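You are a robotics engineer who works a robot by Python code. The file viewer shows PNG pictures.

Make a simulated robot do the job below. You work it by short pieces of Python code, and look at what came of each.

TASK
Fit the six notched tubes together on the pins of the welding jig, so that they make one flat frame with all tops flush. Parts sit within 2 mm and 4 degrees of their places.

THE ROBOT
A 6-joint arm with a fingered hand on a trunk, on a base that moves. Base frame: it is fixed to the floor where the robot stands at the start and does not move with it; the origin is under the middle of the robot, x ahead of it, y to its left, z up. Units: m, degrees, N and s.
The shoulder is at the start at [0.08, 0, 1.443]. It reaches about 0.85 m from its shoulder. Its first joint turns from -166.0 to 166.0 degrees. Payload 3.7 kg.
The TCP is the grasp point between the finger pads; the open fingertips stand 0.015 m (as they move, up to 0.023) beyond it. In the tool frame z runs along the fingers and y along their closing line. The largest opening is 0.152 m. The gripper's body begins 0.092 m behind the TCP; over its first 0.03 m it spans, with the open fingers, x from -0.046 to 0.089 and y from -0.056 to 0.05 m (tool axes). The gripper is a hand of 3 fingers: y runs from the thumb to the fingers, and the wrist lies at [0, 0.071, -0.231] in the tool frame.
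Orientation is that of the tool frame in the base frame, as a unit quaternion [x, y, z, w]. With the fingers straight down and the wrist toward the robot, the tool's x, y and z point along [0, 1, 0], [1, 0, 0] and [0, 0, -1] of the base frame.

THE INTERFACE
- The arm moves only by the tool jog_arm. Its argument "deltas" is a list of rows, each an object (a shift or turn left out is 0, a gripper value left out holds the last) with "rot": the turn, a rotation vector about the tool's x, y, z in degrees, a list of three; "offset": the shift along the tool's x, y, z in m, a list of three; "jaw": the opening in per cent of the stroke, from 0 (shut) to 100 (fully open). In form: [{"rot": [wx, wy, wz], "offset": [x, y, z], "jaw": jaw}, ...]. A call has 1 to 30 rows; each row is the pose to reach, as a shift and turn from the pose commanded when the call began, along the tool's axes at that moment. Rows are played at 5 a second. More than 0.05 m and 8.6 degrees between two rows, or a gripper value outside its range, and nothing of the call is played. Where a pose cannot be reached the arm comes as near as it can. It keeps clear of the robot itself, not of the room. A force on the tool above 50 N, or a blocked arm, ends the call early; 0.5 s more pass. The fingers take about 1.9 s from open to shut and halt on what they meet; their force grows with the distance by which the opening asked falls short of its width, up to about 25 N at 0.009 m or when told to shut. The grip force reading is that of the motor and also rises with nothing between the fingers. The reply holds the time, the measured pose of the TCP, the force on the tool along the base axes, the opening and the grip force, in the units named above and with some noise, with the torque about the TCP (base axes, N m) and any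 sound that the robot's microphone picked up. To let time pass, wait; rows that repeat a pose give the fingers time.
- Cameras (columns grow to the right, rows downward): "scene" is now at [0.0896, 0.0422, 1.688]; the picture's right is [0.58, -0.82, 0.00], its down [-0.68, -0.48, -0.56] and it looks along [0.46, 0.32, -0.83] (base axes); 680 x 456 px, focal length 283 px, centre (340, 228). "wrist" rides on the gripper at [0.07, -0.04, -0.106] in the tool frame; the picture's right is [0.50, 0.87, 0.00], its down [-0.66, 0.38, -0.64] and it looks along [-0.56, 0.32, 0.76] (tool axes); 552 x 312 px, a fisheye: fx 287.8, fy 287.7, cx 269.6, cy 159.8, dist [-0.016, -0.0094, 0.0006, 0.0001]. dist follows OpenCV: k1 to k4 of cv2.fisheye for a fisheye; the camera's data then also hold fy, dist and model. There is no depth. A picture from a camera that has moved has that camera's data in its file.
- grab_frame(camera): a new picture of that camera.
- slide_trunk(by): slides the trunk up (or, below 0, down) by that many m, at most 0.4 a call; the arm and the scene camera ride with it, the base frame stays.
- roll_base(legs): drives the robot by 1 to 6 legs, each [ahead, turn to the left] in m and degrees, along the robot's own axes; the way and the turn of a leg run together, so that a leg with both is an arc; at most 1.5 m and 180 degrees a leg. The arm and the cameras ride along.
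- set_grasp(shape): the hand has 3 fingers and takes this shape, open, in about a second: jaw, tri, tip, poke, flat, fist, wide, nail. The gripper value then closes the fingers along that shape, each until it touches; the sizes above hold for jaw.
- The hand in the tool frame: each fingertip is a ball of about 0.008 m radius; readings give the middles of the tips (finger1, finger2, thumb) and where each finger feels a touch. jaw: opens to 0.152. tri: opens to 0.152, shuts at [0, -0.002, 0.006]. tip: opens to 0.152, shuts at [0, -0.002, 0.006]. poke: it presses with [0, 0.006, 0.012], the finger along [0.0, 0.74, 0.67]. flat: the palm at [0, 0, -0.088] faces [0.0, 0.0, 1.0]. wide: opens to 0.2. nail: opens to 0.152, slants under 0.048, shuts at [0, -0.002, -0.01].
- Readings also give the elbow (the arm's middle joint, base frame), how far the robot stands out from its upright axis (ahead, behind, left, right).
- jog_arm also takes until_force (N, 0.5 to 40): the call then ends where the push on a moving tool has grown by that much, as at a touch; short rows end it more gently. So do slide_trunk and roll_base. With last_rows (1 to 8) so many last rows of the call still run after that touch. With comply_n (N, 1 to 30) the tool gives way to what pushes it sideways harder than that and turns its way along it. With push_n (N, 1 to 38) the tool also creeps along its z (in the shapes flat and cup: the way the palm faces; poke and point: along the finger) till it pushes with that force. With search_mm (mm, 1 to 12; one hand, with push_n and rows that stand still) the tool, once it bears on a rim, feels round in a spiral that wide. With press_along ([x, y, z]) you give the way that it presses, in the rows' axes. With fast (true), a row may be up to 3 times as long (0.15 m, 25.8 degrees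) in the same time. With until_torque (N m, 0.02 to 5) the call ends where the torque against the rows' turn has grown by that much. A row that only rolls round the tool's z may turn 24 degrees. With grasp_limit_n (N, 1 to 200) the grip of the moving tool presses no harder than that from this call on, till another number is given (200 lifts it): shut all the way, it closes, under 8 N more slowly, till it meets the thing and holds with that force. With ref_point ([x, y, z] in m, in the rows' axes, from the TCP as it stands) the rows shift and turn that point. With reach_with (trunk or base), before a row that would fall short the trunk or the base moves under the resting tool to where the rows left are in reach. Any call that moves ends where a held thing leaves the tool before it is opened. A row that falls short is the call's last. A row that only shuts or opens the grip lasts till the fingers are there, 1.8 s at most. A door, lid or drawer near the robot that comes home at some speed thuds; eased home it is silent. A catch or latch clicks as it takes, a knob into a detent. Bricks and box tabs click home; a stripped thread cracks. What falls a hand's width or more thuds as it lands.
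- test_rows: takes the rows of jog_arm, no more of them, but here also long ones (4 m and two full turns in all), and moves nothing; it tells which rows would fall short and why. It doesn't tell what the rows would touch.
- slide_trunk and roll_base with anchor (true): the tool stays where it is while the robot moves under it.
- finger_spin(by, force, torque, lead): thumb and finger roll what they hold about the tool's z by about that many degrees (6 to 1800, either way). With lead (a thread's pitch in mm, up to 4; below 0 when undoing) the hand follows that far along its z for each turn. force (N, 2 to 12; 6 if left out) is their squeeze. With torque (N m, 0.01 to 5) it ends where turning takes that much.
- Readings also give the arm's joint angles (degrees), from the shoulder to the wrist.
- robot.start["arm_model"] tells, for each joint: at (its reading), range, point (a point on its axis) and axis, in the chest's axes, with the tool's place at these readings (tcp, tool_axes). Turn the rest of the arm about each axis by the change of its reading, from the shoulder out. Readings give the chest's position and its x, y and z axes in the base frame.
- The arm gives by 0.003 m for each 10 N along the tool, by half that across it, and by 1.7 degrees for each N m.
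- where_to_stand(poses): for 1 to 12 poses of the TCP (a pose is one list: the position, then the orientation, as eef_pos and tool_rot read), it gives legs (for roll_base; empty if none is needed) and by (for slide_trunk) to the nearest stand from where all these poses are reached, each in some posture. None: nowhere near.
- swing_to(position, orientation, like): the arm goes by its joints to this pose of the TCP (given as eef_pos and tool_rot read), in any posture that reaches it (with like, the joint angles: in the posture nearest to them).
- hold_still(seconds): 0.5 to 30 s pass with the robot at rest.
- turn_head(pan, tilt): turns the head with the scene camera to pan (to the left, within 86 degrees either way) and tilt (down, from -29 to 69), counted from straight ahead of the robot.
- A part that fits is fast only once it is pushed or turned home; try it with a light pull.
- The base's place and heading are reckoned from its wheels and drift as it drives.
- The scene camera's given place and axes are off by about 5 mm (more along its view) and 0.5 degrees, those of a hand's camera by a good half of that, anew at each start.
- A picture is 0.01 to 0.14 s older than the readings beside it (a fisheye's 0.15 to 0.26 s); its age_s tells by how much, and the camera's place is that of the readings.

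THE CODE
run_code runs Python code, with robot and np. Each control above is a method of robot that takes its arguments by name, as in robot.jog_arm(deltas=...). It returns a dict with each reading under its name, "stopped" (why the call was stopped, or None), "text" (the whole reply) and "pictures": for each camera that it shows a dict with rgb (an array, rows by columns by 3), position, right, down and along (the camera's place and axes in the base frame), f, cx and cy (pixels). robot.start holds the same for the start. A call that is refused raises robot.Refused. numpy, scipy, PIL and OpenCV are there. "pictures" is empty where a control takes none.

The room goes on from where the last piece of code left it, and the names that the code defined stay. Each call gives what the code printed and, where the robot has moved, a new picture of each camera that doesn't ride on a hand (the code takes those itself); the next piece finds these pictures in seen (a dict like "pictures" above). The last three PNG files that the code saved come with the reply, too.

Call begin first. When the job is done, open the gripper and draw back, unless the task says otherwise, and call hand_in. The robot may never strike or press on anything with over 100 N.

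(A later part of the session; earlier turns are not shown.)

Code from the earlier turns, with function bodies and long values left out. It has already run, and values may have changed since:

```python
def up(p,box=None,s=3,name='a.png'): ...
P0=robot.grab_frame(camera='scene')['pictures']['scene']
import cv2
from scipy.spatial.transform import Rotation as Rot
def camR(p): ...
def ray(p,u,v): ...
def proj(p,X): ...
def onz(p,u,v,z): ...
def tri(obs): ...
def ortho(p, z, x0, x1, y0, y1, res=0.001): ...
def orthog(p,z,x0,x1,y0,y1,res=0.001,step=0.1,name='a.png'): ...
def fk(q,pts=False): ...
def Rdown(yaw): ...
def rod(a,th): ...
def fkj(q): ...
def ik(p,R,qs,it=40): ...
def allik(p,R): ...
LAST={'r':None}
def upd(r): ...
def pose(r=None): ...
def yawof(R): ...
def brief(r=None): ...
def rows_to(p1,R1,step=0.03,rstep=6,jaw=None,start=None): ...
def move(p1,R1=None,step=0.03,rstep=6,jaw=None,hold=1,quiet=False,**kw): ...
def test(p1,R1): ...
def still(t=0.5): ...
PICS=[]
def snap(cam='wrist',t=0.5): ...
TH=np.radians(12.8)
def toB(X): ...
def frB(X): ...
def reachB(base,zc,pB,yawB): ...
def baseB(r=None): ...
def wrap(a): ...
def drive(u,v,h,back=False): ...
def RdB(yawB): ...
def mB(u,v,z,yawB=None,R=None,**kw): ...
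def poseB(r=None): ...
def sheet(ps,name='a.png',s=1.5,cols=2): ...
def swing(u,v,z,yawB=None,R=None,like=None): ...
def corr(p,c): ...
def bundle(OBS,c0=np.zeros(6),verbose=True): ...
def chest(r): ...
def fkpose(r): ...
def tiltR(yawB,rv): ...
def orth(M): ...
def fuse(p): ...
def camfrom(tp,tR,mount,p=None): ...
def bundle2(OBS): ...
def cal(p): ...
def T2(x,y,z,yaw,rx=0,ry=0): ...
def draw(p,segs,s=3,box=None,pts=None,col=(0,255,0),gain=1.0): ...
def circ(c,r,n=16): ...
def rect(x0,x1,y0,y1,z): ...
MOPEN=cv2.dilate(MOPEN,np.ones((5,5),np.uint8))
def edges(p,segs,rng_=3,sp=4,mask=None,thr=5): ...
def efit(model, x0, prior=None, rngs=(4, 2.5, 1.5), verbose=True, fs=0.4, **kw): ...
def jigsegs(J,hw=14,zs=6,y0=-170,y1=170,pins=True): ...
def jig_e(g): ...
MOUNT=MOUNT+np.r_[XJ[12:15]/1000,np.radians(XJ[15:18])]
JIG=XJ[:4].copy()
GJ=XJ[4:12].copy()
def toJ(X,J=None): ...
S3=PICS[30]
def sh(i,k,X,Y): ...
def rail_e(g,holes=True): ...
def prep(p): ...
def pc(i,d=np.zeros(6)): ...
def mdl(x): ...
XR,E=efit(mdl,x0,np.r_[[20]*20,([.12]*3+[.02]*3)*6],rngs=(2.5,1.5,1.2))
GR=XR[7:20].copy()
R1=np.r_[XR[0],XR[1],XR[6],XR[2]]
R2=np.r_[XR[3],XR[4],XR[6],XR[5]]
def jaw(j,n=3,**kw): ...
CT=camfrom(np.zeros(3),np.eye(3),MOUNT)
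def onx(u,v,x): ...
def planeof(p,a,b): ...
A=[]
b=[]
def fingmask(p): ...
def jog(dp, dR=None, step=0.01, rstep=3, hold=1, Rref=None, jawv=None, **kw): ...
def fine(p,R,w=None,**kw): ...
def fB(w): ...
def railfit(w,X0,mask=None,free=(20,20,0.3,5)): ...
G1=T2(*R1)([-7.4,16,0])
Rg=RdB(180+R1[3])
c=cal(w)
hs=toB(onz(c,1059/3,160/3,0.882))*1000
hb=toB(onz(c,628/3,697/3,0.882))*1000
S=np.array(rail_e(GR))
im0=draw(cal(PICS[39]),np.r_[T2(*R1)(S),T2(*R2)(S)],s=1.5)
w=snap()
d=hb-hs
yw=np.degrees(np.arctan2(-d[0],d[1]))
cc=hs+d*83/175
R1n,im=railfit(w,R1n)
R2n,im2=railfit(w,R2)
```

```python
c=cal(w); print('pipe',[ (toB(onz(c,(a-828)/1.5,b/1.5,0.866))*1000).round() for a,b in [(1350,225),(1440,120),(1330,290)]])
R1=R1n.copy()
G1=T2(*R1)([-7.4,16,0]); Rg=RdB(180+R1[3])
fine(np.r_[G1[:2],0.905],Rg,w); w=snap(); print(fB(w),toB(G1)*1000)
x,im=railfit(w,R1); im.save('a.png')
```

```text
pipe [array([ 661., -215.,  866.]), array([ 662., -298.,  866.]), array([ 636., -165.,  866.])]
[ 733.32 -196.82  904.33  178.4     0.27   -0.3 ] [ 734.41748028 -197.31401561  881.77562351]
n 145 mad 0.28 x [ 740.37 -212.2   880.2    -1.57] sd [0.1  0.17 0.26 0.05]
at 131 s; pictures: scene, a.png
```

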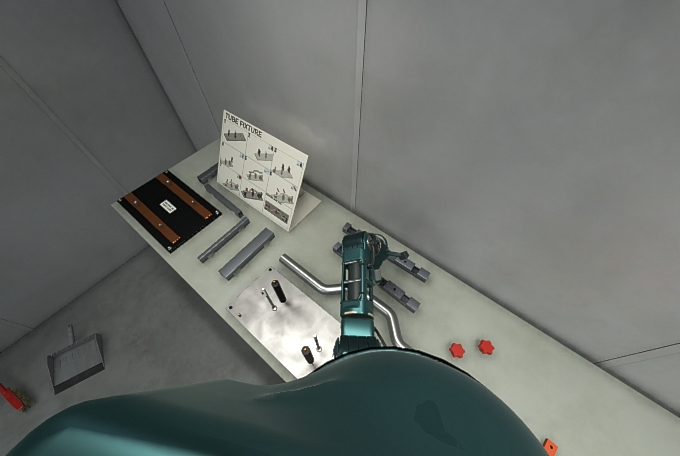

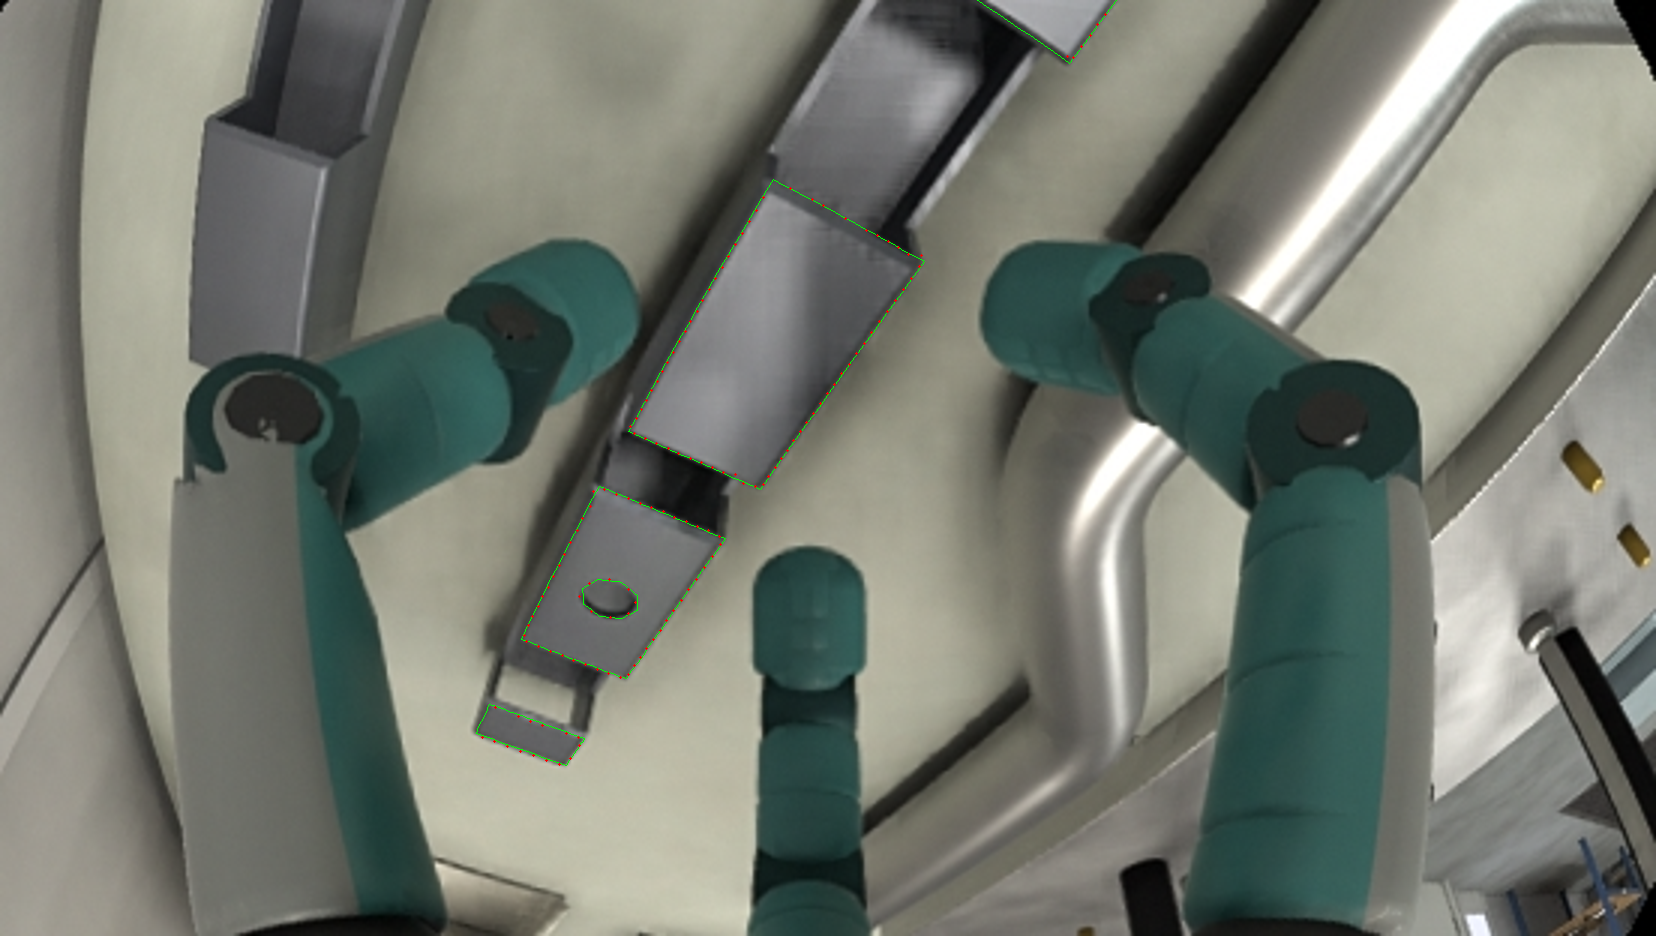

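```python
r=fine(np.r_[G1[:2],0.871],Rg,w,until_force=6); brief(r)
wa=snap(); print(fB(wa))
if not r['stopped']:
    jaw(32,2); r=jaw(0,6); print(r['text'])
    wb=snap(); print(fB(wb),wb['r']['mean force'])
    sheet([wa,wb],s=1.5)
```

```text
p [ 0.7612 -0.031   0.8728] yaw -168.7 z [-0.003 -0.    -1.   ] F [0.0, 0.5, -0.1] T [0.02, 0.02, 0.02] gap 0.0608 gf 0.0 q [-22.1, 16.8, 0.0, 68.2, -29.0, -55.4, -130.9] stop None
[ 735.9  -198.85  872.33  178.44   -0.07    0.07]
time_s: 136.4
eef_pos: [0.7603, -0.032, 0.8727]
tool_rot: [0.773, -0.635, -0.002, -0.001]
contact_force: [-1.7, -0.2, 0.6]
mean force: [-0.82, -0.49, 0.08]
wrist_torque: [0.01, -0.05, -0.02]
finger_gap: 0.038
grasp_force: 25.3
shape: jaw
fingertips: [[0.0129, 0.0081, 0.0032], [-0.0129, 0.0081, 0.0023], [0.0005, -0.0333, 0.0065]]
touch: [[0.0126, 0.0019, 0.0065], [-0.0126, 0.0016, 0.0069], [0.0, -0.0282, 0.0068]]
joint angles: [-22.2, 16.7, 0.0, 68.2, -29.1, -55.4, -130.8]
elbow: [0.527, -0.2402, 1.1609]
joints allow a turn about the tool's z of: [70.0, -20.0]
trunk travel left (down, up): [-0.838, 0.002]
robot x, y, heading: [0.3694, -0.3804, 27.7]
stands out: [0.581, 0.268, 0.304, 0.304]
chest position: [0.3708, -0.3805, 1.4769]
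chest axes: [[0.8846, 0.4664, 0.0002], [-0.4664, 0.8846, -0.0001], [-0.0002, 0.0, 1.0]]
head pan, tilt: [25.1, 55.0]
[ 734.91 -199.31  872.33  178.38   -0.05    0.14] [-0.92, -0.34, 0.1]
at 137 s; pictures: scene, a.png
```

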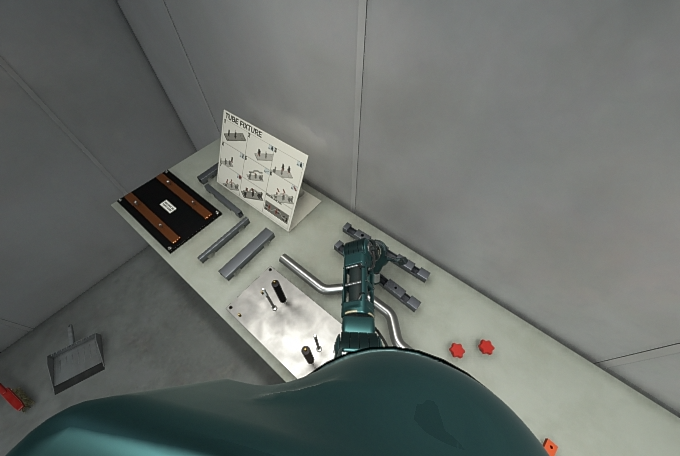

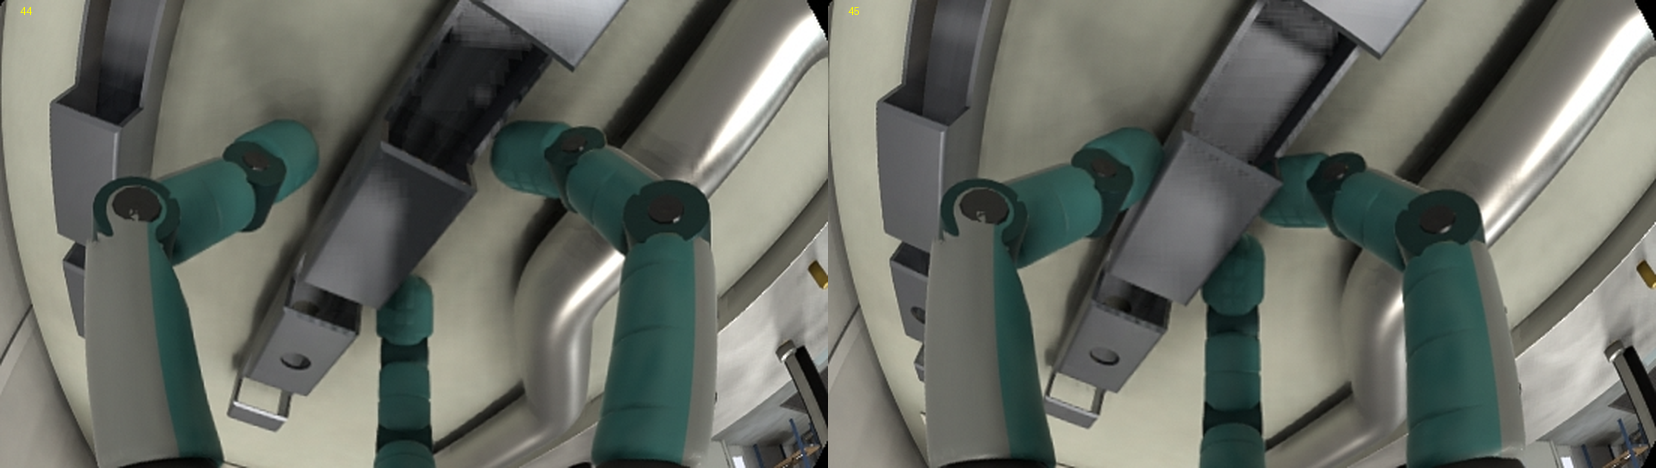

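```python
r=jog([0,0,0.025],step=0.004); brief(r)
wc=snap(t=1.0); print(fB(wc),wc['r']['mean force'],wc['r']['wrist_torque'],wc['r']['fingertips'],wc['r'].get('touch'))
sheet([wb,wc],s=3,cols=1)
```

```text
p [ 0.7601 -0.0306  0.8962] yaw -168.7 z [-0.003  0.003 -1.   ] F [0.5, -0.2, -5.1] T [0.06, 0.07, 0.02] gap 0.0381 gf 24.8 q [-22.2, 15.9, 0.0, 74.8, -27.3, -60.5, -134.0] stop None
[ 734.42 -197.7   895.72  178.43   -0.17    0.17] [0.0, 0.14, -5.17] [0.08, 0.1, 0.01] [[0.0144, 0.0081, 0.0028], [-0.0142, 0.0079, 0.0021], [-0.0004, -0.0321, 0.0063]] [[0.0138, 0.003, 0.0064], [-0.0125, 0.0019, 0.0057], [0.0005, -0.0283, 0.006]]
at 140 s; pictures: scene, a.png
```

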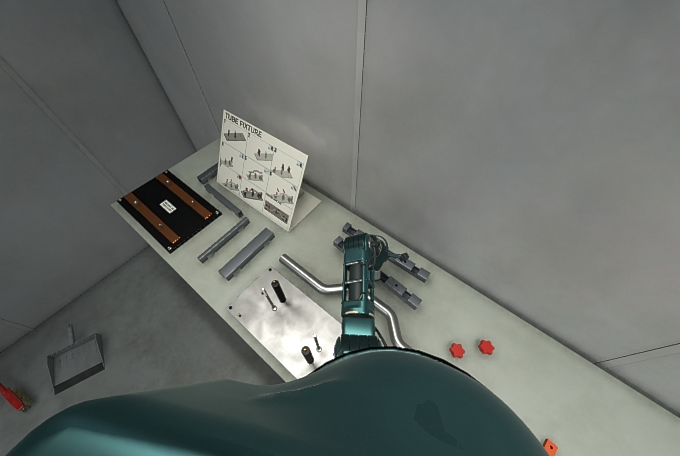

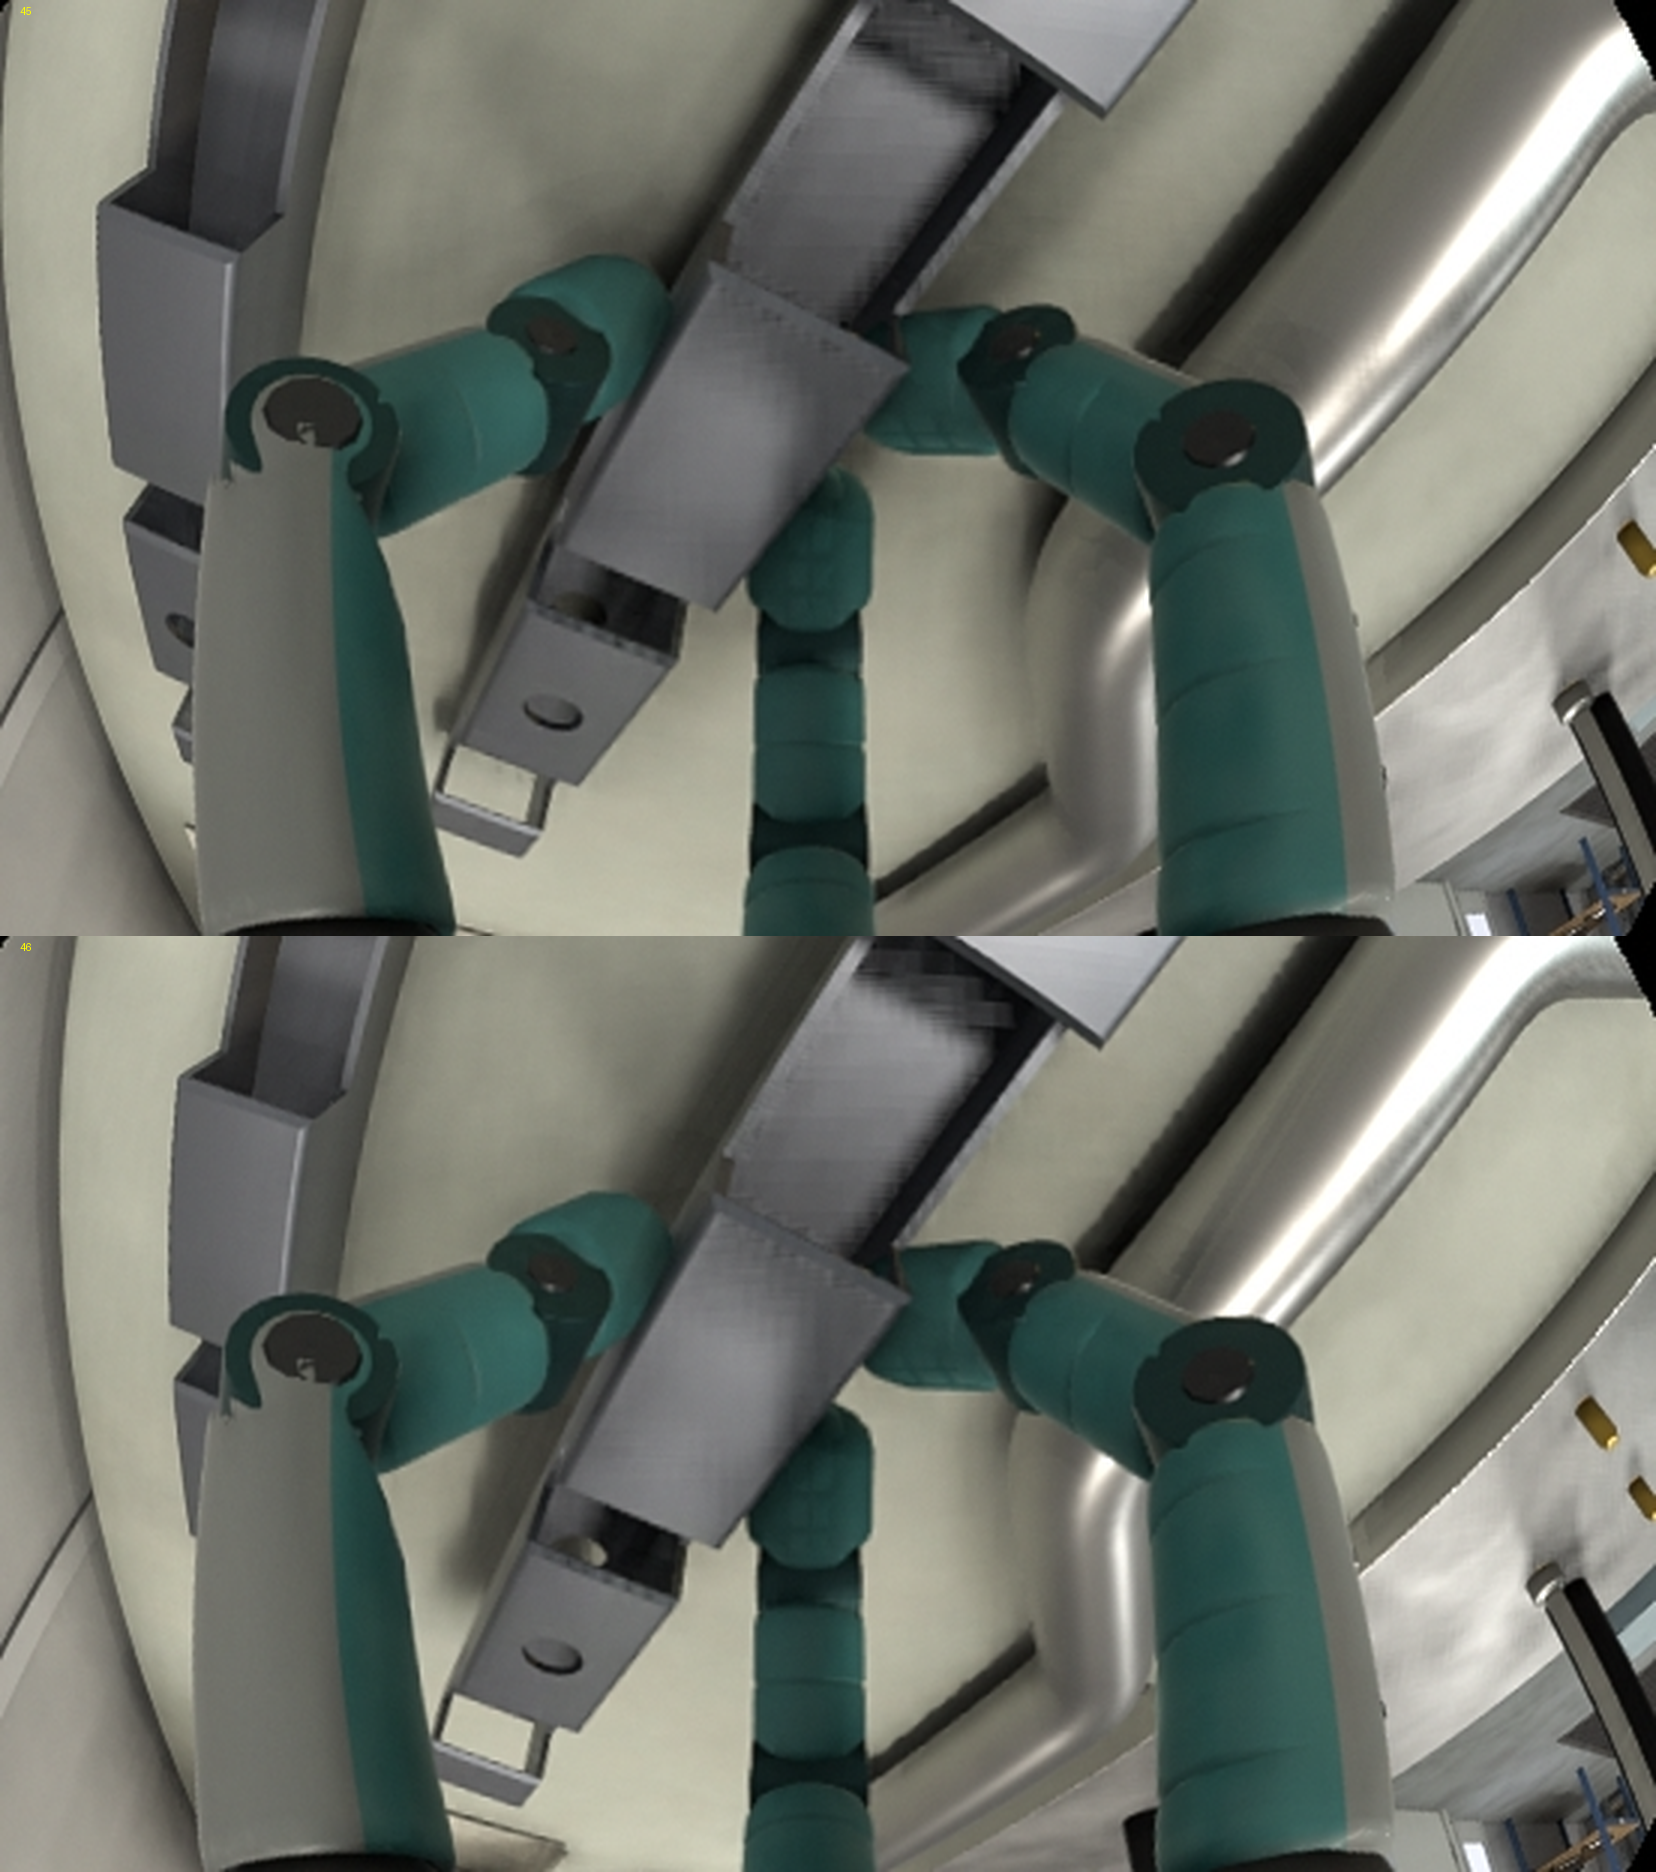

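```python
still(10); wd=snap()
def rail_e2(g,camy,hw=14.4,ze=-0.5,tw=2.0,bottom=None):
    # camy: camera's y in the rail frame; edges that face the camera get the wall's lower edge as well
    b=g; S=[]
    for k in range(5):
        y0,y1=b[2*k],b[2*k+1]
        S+=[((-hw,y0+1,ze),(-hw,y1-1,ze)),((hw,y0+1,ze),(hw,y1-1,ze))]
        for y,sg in ((y0,-1),(y1,1)):
            facing=(camy-y)*sg>0
            S.append(((-12,y,-tw if facing else 0),(12,y,-tw if facing else 0)))
    return S
def TT(x):
    # rail frame -> tool frame; x: origin (mm) and yaw, pitch, roll (deg). Rail y runs along tool -x, rail x along tool -y
    R=np.array([[0,-1,0],[-1,0,0],[0,0,-1.]]).T@Rot.from_euler('ZXY',x[3:6],degrees=True).as_matrix(); t=np.array(x[:3])/1000
    f=lambda P:(np.asarray(P,float)/1000)@R.T+t
    f.R=R;f.t=t; return f
# refit the rail's measures with the better edge model
ids=list(range(32,38))+[41,42,43,44]; print([ (i,PICS[i]['cam'],round(PICS[i]['r']['finger_gap'],3),fB(PICS[i])[:3]) for i in range(38,len(PICS))])
MK={i:(MOPEN if PICS[i]['r']['finger_gap']>0.14 else fingmask(PICS[i])) for i in ids}
def mdl(x):
    out=[]
    for k,i in enumerate(ids):
        c=pc(i,x[24+6*k:30+6*k]); cy=toB(c['position'])[1]*1000; S=[]
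        for a in ([x[0:3] if i<40 else x[21:24]],[x[3:6]]):
            a=a[0]; S+=list(T2(a[0],a[1],x[6],a[2])(np.array(rail_e2(x[7:17],cy-a[1],x[17],tw=x[18])+circ((0,92,0),x[19],8)+circ((0,-83,0),x[20],8))))
        out.append((c,np.array(S),MK[i]))
    return out
x0=np.r_[XR[:7],-170,-136,-114.5,-52,-10,45.8,62.5,118.5,151.5,170,14.4,2,6.7,4.7,741.4,-213.3,-1.55,np.zeros(6*len(ids))]
XR2,E=efit(mdl,x0,np.r_[[20]*24,([.12]*3+[.02]*3)*len(ids)],rngs=(2,1.3))
print(XR2[:24].round(2))
d=np.abs(wd['rgb'].astype(int)-wc['rgb']).astype(np.uint8)
sheet([wd,np.clip(d*4,0,255).astype(np.uint8)],s=1.5)
```

```text
[(38, 'wrist', 0.061, array([ 759.07, -241.87,  950.64])), (39, 'wrist', 0.042, array([ 759.07, -241.87,  950.64])), (40, 'wrist', 0.061, array([ 759.07, -241.84,  950.64])), (41, 'wrist', 0.061, array([ 757.85, -244.51,  913.1 ])), (42, 'wrist', 0.061, array([ 758.84, -244.27,  958.83])), (43, 'wrist', 0.061, array([ 733.32, -196.82,  904.33])), (44, 'wrist', 0.061, array([ 735.9 , -198.85,  872.33])), (45, 'wrist', 0.038, array([ 734.91, -199.31,  872.33])), (46, 'wrist', 0.038, array([ 734.42, -197.7 ,  895.72])), (47, 'wrist', 0.038, array([ 734.4 , -197.7 ,  895.69]))]
n 1909 mad 0.15 x [ 765.83 -260.38   -0.11  840.03 -185.87    2.55  882.13 -169.45 -136.71 -114.52  -51.98   -9.68   45.85   62.94] sd [0.11 0.2  0.03 0.13 0.24 0.03 0.21 0.22 0.2  0.17 0.13 0.14 0.13 0.19]
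[ 765.83 -260.38   -0.11  840.03 -185.87    2.55  882.13 -169.45 -136.71 -114.52  -51.98   -9.68   45.85   62.94  118.2   150.14  169.73   14.14    1.88
    6.67    4.59  740.83 -213.49   -1.54]
at 151 s; pictures: scene, a.png
```

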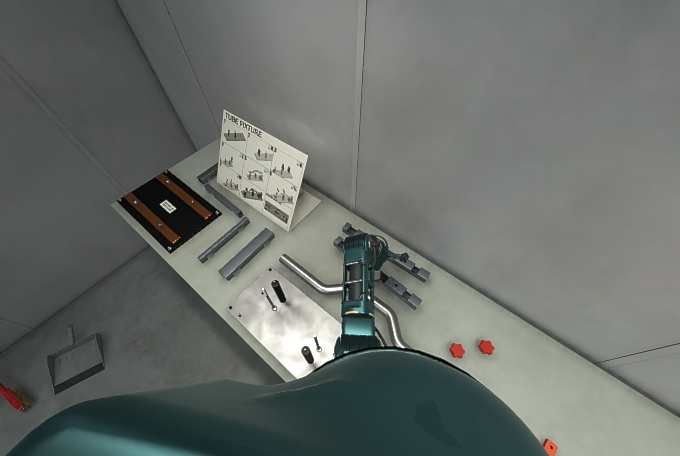

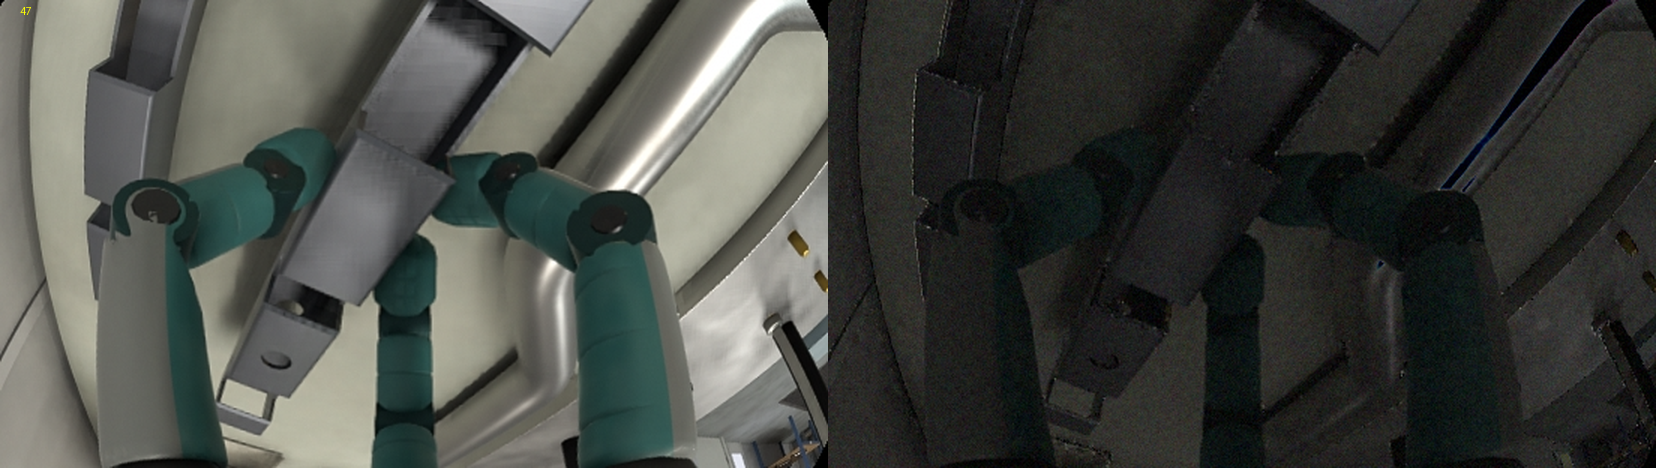

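```python
NB=XR2[7:17].copy(); R2=np.r_[XR2[3],XR2[4],XR2[6],XR2[5]]
def rail_top(camy): return rail_e2(NB,camy,14.14,tw=1.9)+circ((0,92,0),6.67,8)+circ((0,-83,0),4.6,8)
def railfit(w,X0,mask=None,free=(20,20,0.3,5)):
    prep(w); c=cal(w); m=fingmask(w) if mask is None else mask; S=np.array(rail_top(toB(c['position'])[1]*1000-X0[1]))
    x,E=efit(lambda x:[(c,T2(*x)(S),m)],X0,free,rngs=(4,2,1.3))
    return x,draw(c,T2(*x)(S),s=3,pts=E[0][:,2:4])
def tealmask(p):
    rgb=p['rgb'].astype(int); teal=((rgb[...,1]-rgb[...,0]>14)&(rgb[...,2]-rgb[...,0]>10)).astype(np.uint8)
    teal=cv2.morphologyEx(teal,cv2.MORPH_OPEN,np.ones((3,3),np.uint8))
    return cv2.dilate(teal,np.ones((7,7),np.uint8))
def railhand(w,x0,pr=(5,5,5,3,3,3),rngs=(5,2.5,1.3)):
    prep(w); c=camfrom(np.zeros(3),np.eye(3),MOUNT,w); m=tealmask(w)
    S=rail_top(-54)+[((15,-50,-15),(15,-12,-15)),((-15,-50,-15),(-15,-12,-15)),((14.6,-60,-29.3),(14.6,-5,-29.3)),((14.6,60,-29.3),(14.6,168,-29.3))]
    S=np.array(S)
    x,E=efit(lambda x:[(c,TT(x)(S),m)],x0,pr,rngs=rngs,thr=3)
    return x,draw(c,TT(x)(S),s=3,pts=E[0][:,2:4],gain=1.2)
xh0,im0=railhand(wb,[14.5,-12.5,-9.8,0,0,0])
xh,im1=railhand(wd,xh0+[0,0,0.5,0,1,0])
sheet([im0,im1],s=1,cols=1)
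```

```text
n 205 mad 0.21 x [ 13.87 -12.74 -10.03  -0.44  -0.22  -0.42] sd [0.05 0.07 0.14 0.04 0.08 0.19]
n 205 mad 0.17 x [ 14.24 -12.38  -9.14  -0.47   1.6   -0.86] sd [0.05 0.06 0.15 0.04 0.09 0.15]
at 151 s; pictures: a.png
```

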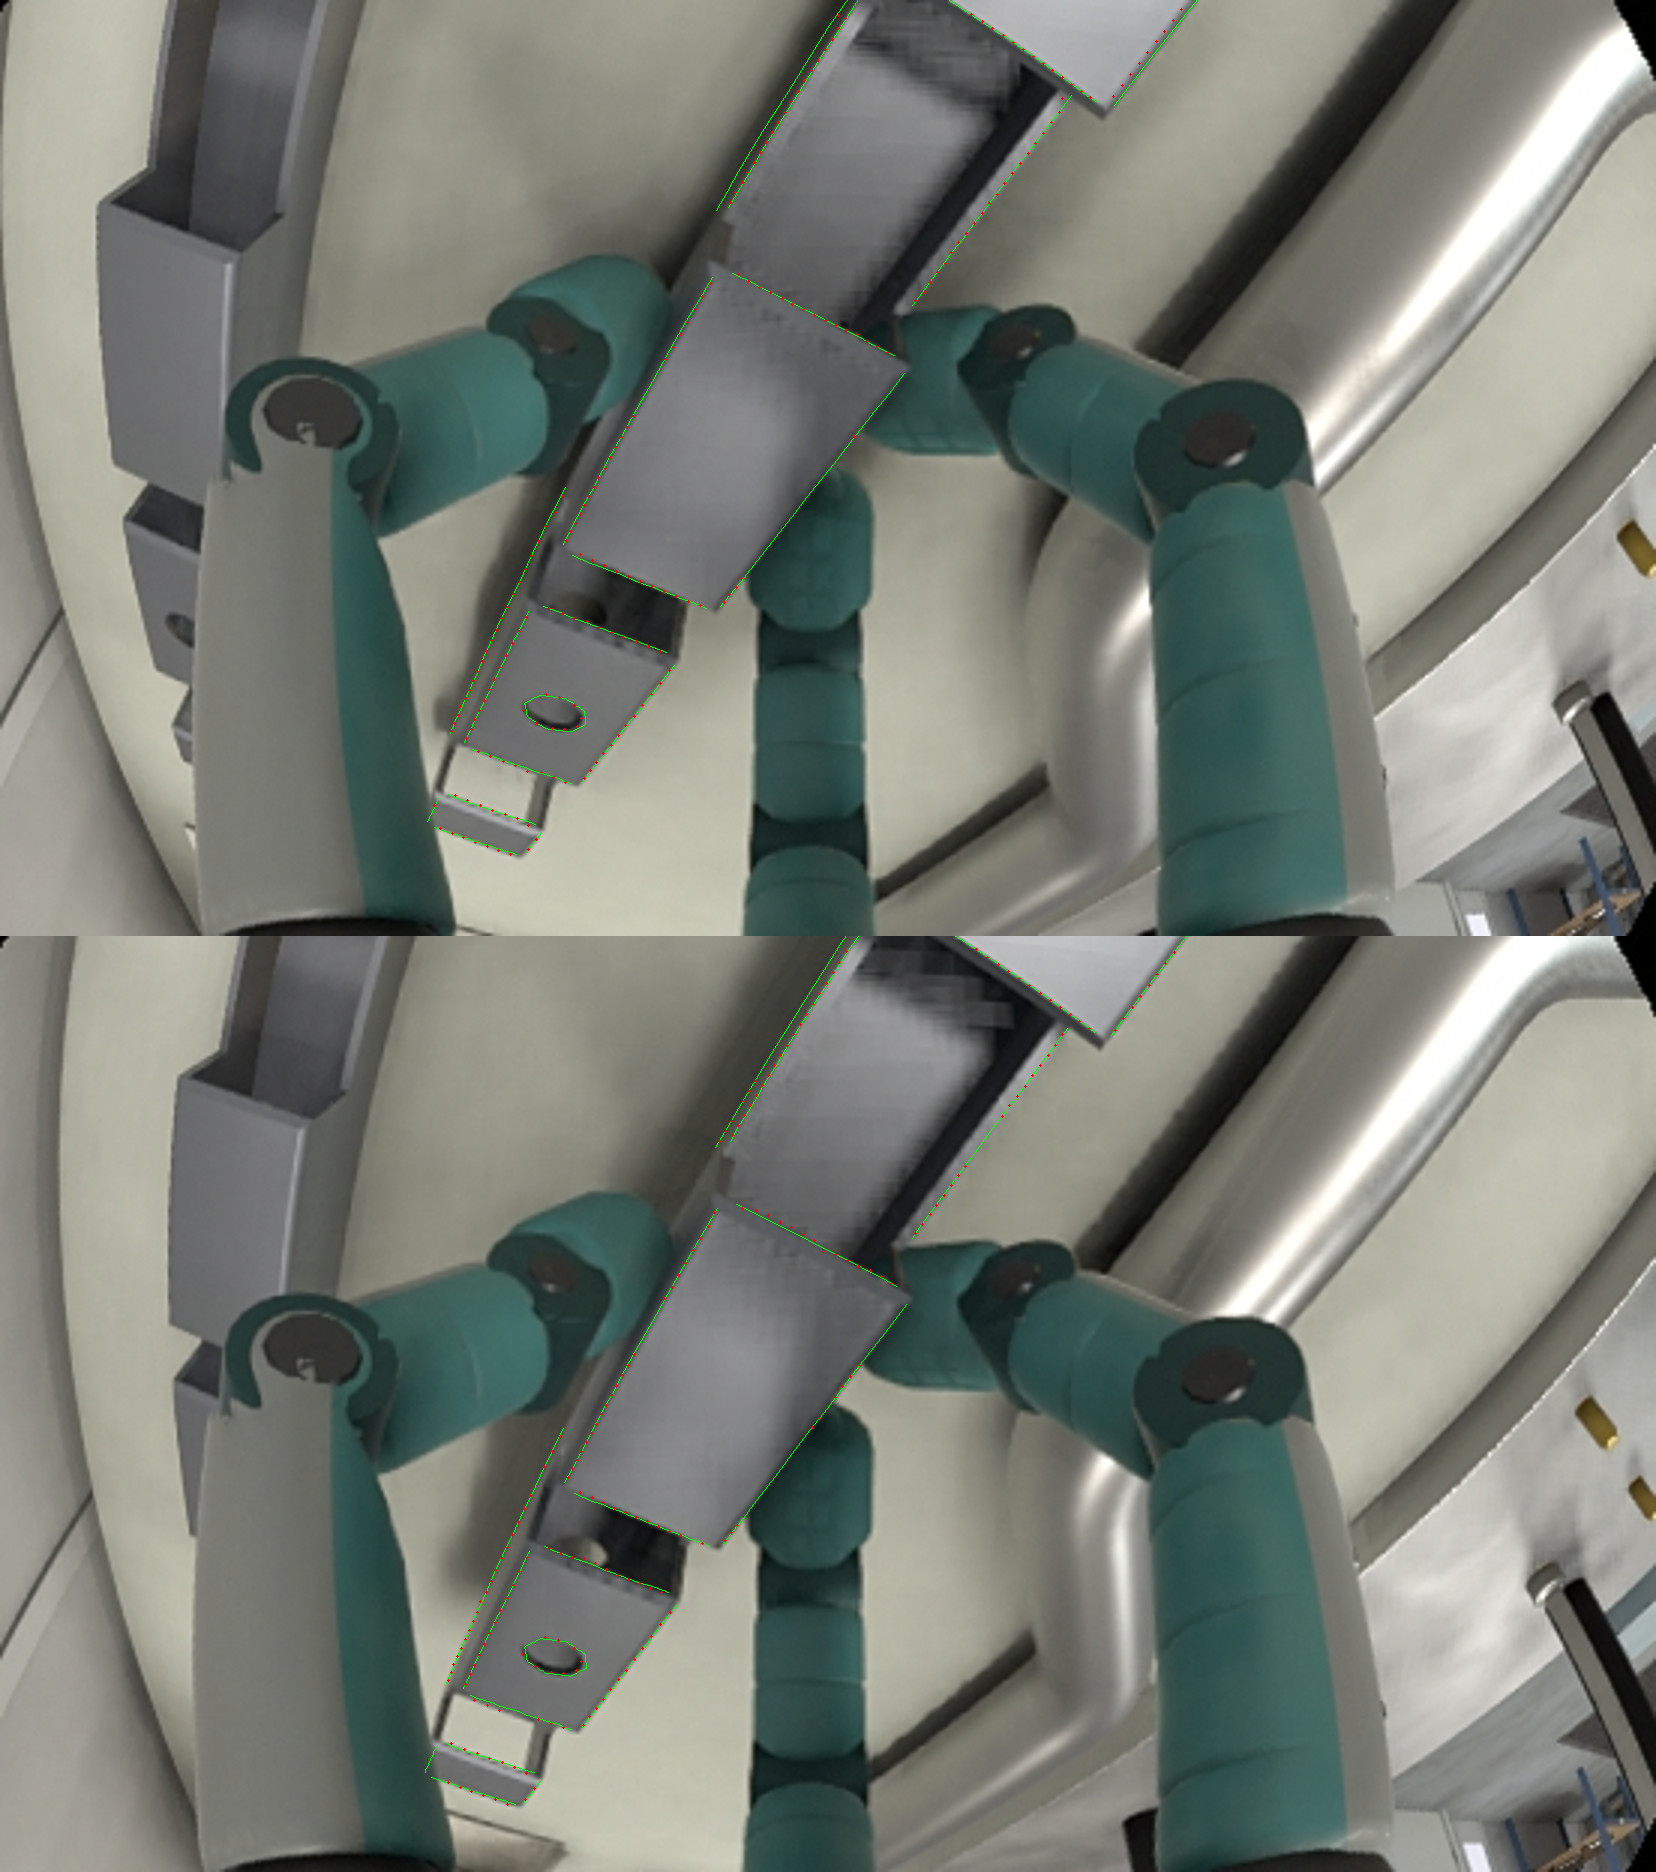

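```python
b=poseB(); mB(b[0],b[1],1.0,step=0.012)
print(test(frB([0.71,-0.27,1.115]),RdB(178))[:60])
mB(0.71,-0.27,1.115,178,step=0.012,rstep=2)
print(LAST['r']['stands out'])
drive(0.013,-0.328,None,back=True)
drive(0.06,0.22,30,back=True)
brief(); print(poseB())
upd(robot.turn_head(pan=0,tilt=55))
w=snap(); xh,im=railhand(w,xh); im.save('a.png')
```

```text
p [ 0.7592 -0.0287  0.9999] yaw -168.7 z [-0.003  0.003 -1.   ] F [-0.4, -0.1, -4.3] T [0.05, 0.1, 0.01] gap 0.0382 gf 25.4 q [-22.3, 17.4, 0.0, 95.6, -23.9, -80.7, -144.0] stop None
every row is in reach
fingertips at the last pose, as now be
p [ 0.7531 -0.107   1.1151] yaw -169.3 z [ 0.003  0.    -1.   ] F [0.4, 0.3, -4.1] T [0.07, 0.06, 0.03] gap 0.0384 gf 25.2 q [-14.8, 18.0, 0.0, 123.3, -20.6, -104.7, -160.0] stop None
[0.541, 0.268, 0.304, 0.304]
[[0.0, -40.288], [-0.291, 0.0]] -> [  0.016  -0.326 -25.   ] None
[[0.0, -69.62], [-0.548, 0.0], [0.0, 124.62]] -> [ 0.064  0.226 28.3  ] None
p [0.3238 0.5892 1.1152] yaw -156.3 z [ 0. -0. -1.] F [-0.5, -0.6, -4.5] T [0.02, 0.07, 0.01] gap 0.0383 gf 25.5 q [-14.9, 18.0, 0.0, 123.3, -20.6, -104.8, -159.9] stop None
[   0.44628974    0.5028206     1.1152     -169.13119862]
n 195 mad 0.28 x [ 14.08 -12.44  -9.06  -0.41   2.5   -0.49] sd [0.09 0.08 0.18 0.04 0.1  0.22]
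at 175 s; pictures: scene, a.png
```

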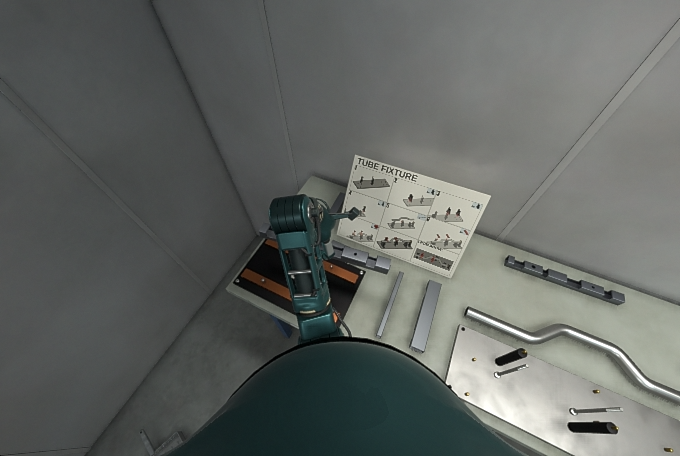

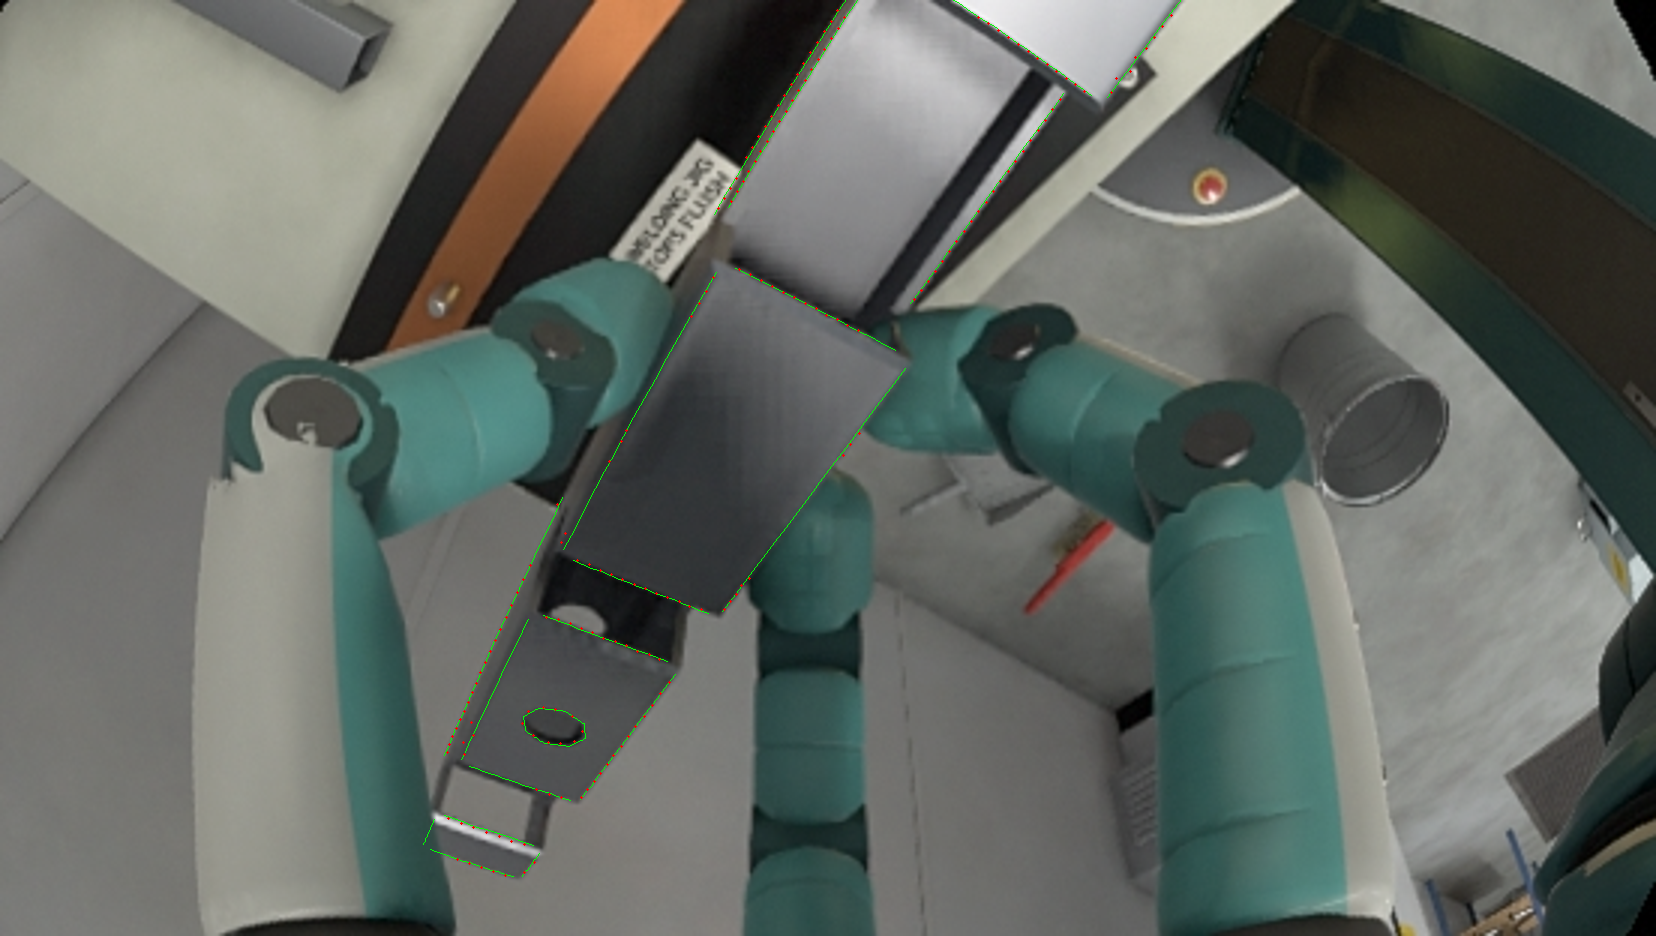

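```python
c=cal(w)
print([ (n,(toB(onz(c,u/3,v/3,z))*1000-toB(T2(*JIG)(P))*1000).round(1)) for n,u,v,z,P in [('Lfr',697,140,.863,(14.3,-35.4,0)),('Pfl',436,308,.8905,(70,92,27.5)),('Snr',1130,76,.865,(-103.5,-178.5,2))]])
mB(0.47,0.50,0.98,180,step=0.012,rstep=2); w1=snap()
mB(0.50,0.58,0.96,180,step=0.012,rstep=2); w2=snap()
SJ=np.array(jig_e(GJ))
sheet([draw(cal(k),T2(*JIG)(SJ),s=2.5) for k in (w1,w2)],s=1,cols=1)
```

```text
[('Lfr', array([-14.4,  20.1,   0.1])), ('Pfl', array([-18.3,  21.2,   0.1])), ('Snr', array([-10.9,  14.1,   0.1]))]
p [0.3482 0.5924 0.9803] yaw -167.1 z [ 0.001  0.002 -1.   ] F [-0.3, 0.2, -4.4] T [0.04, 0.04, 0.01] gap 0.0383 gf 25.0 q [-13.6, 10.5, 0.0, 100.7, -25.6, -80.0, -141.1] stop None
p [0.3599 0.6758 0.9595] yaw -167.1 z [ 0.001  0.002 -1.   ] F [-0.1, -0.8, -4.7] T [0.04, 0.08, -0.04] gap 0.0385 gf 24.8 q [-19.0, 23.2, 0.0, 77.2, -29.4, -72.8, -131.3] stop None
at 181 s; pictures: scene, a.png
```

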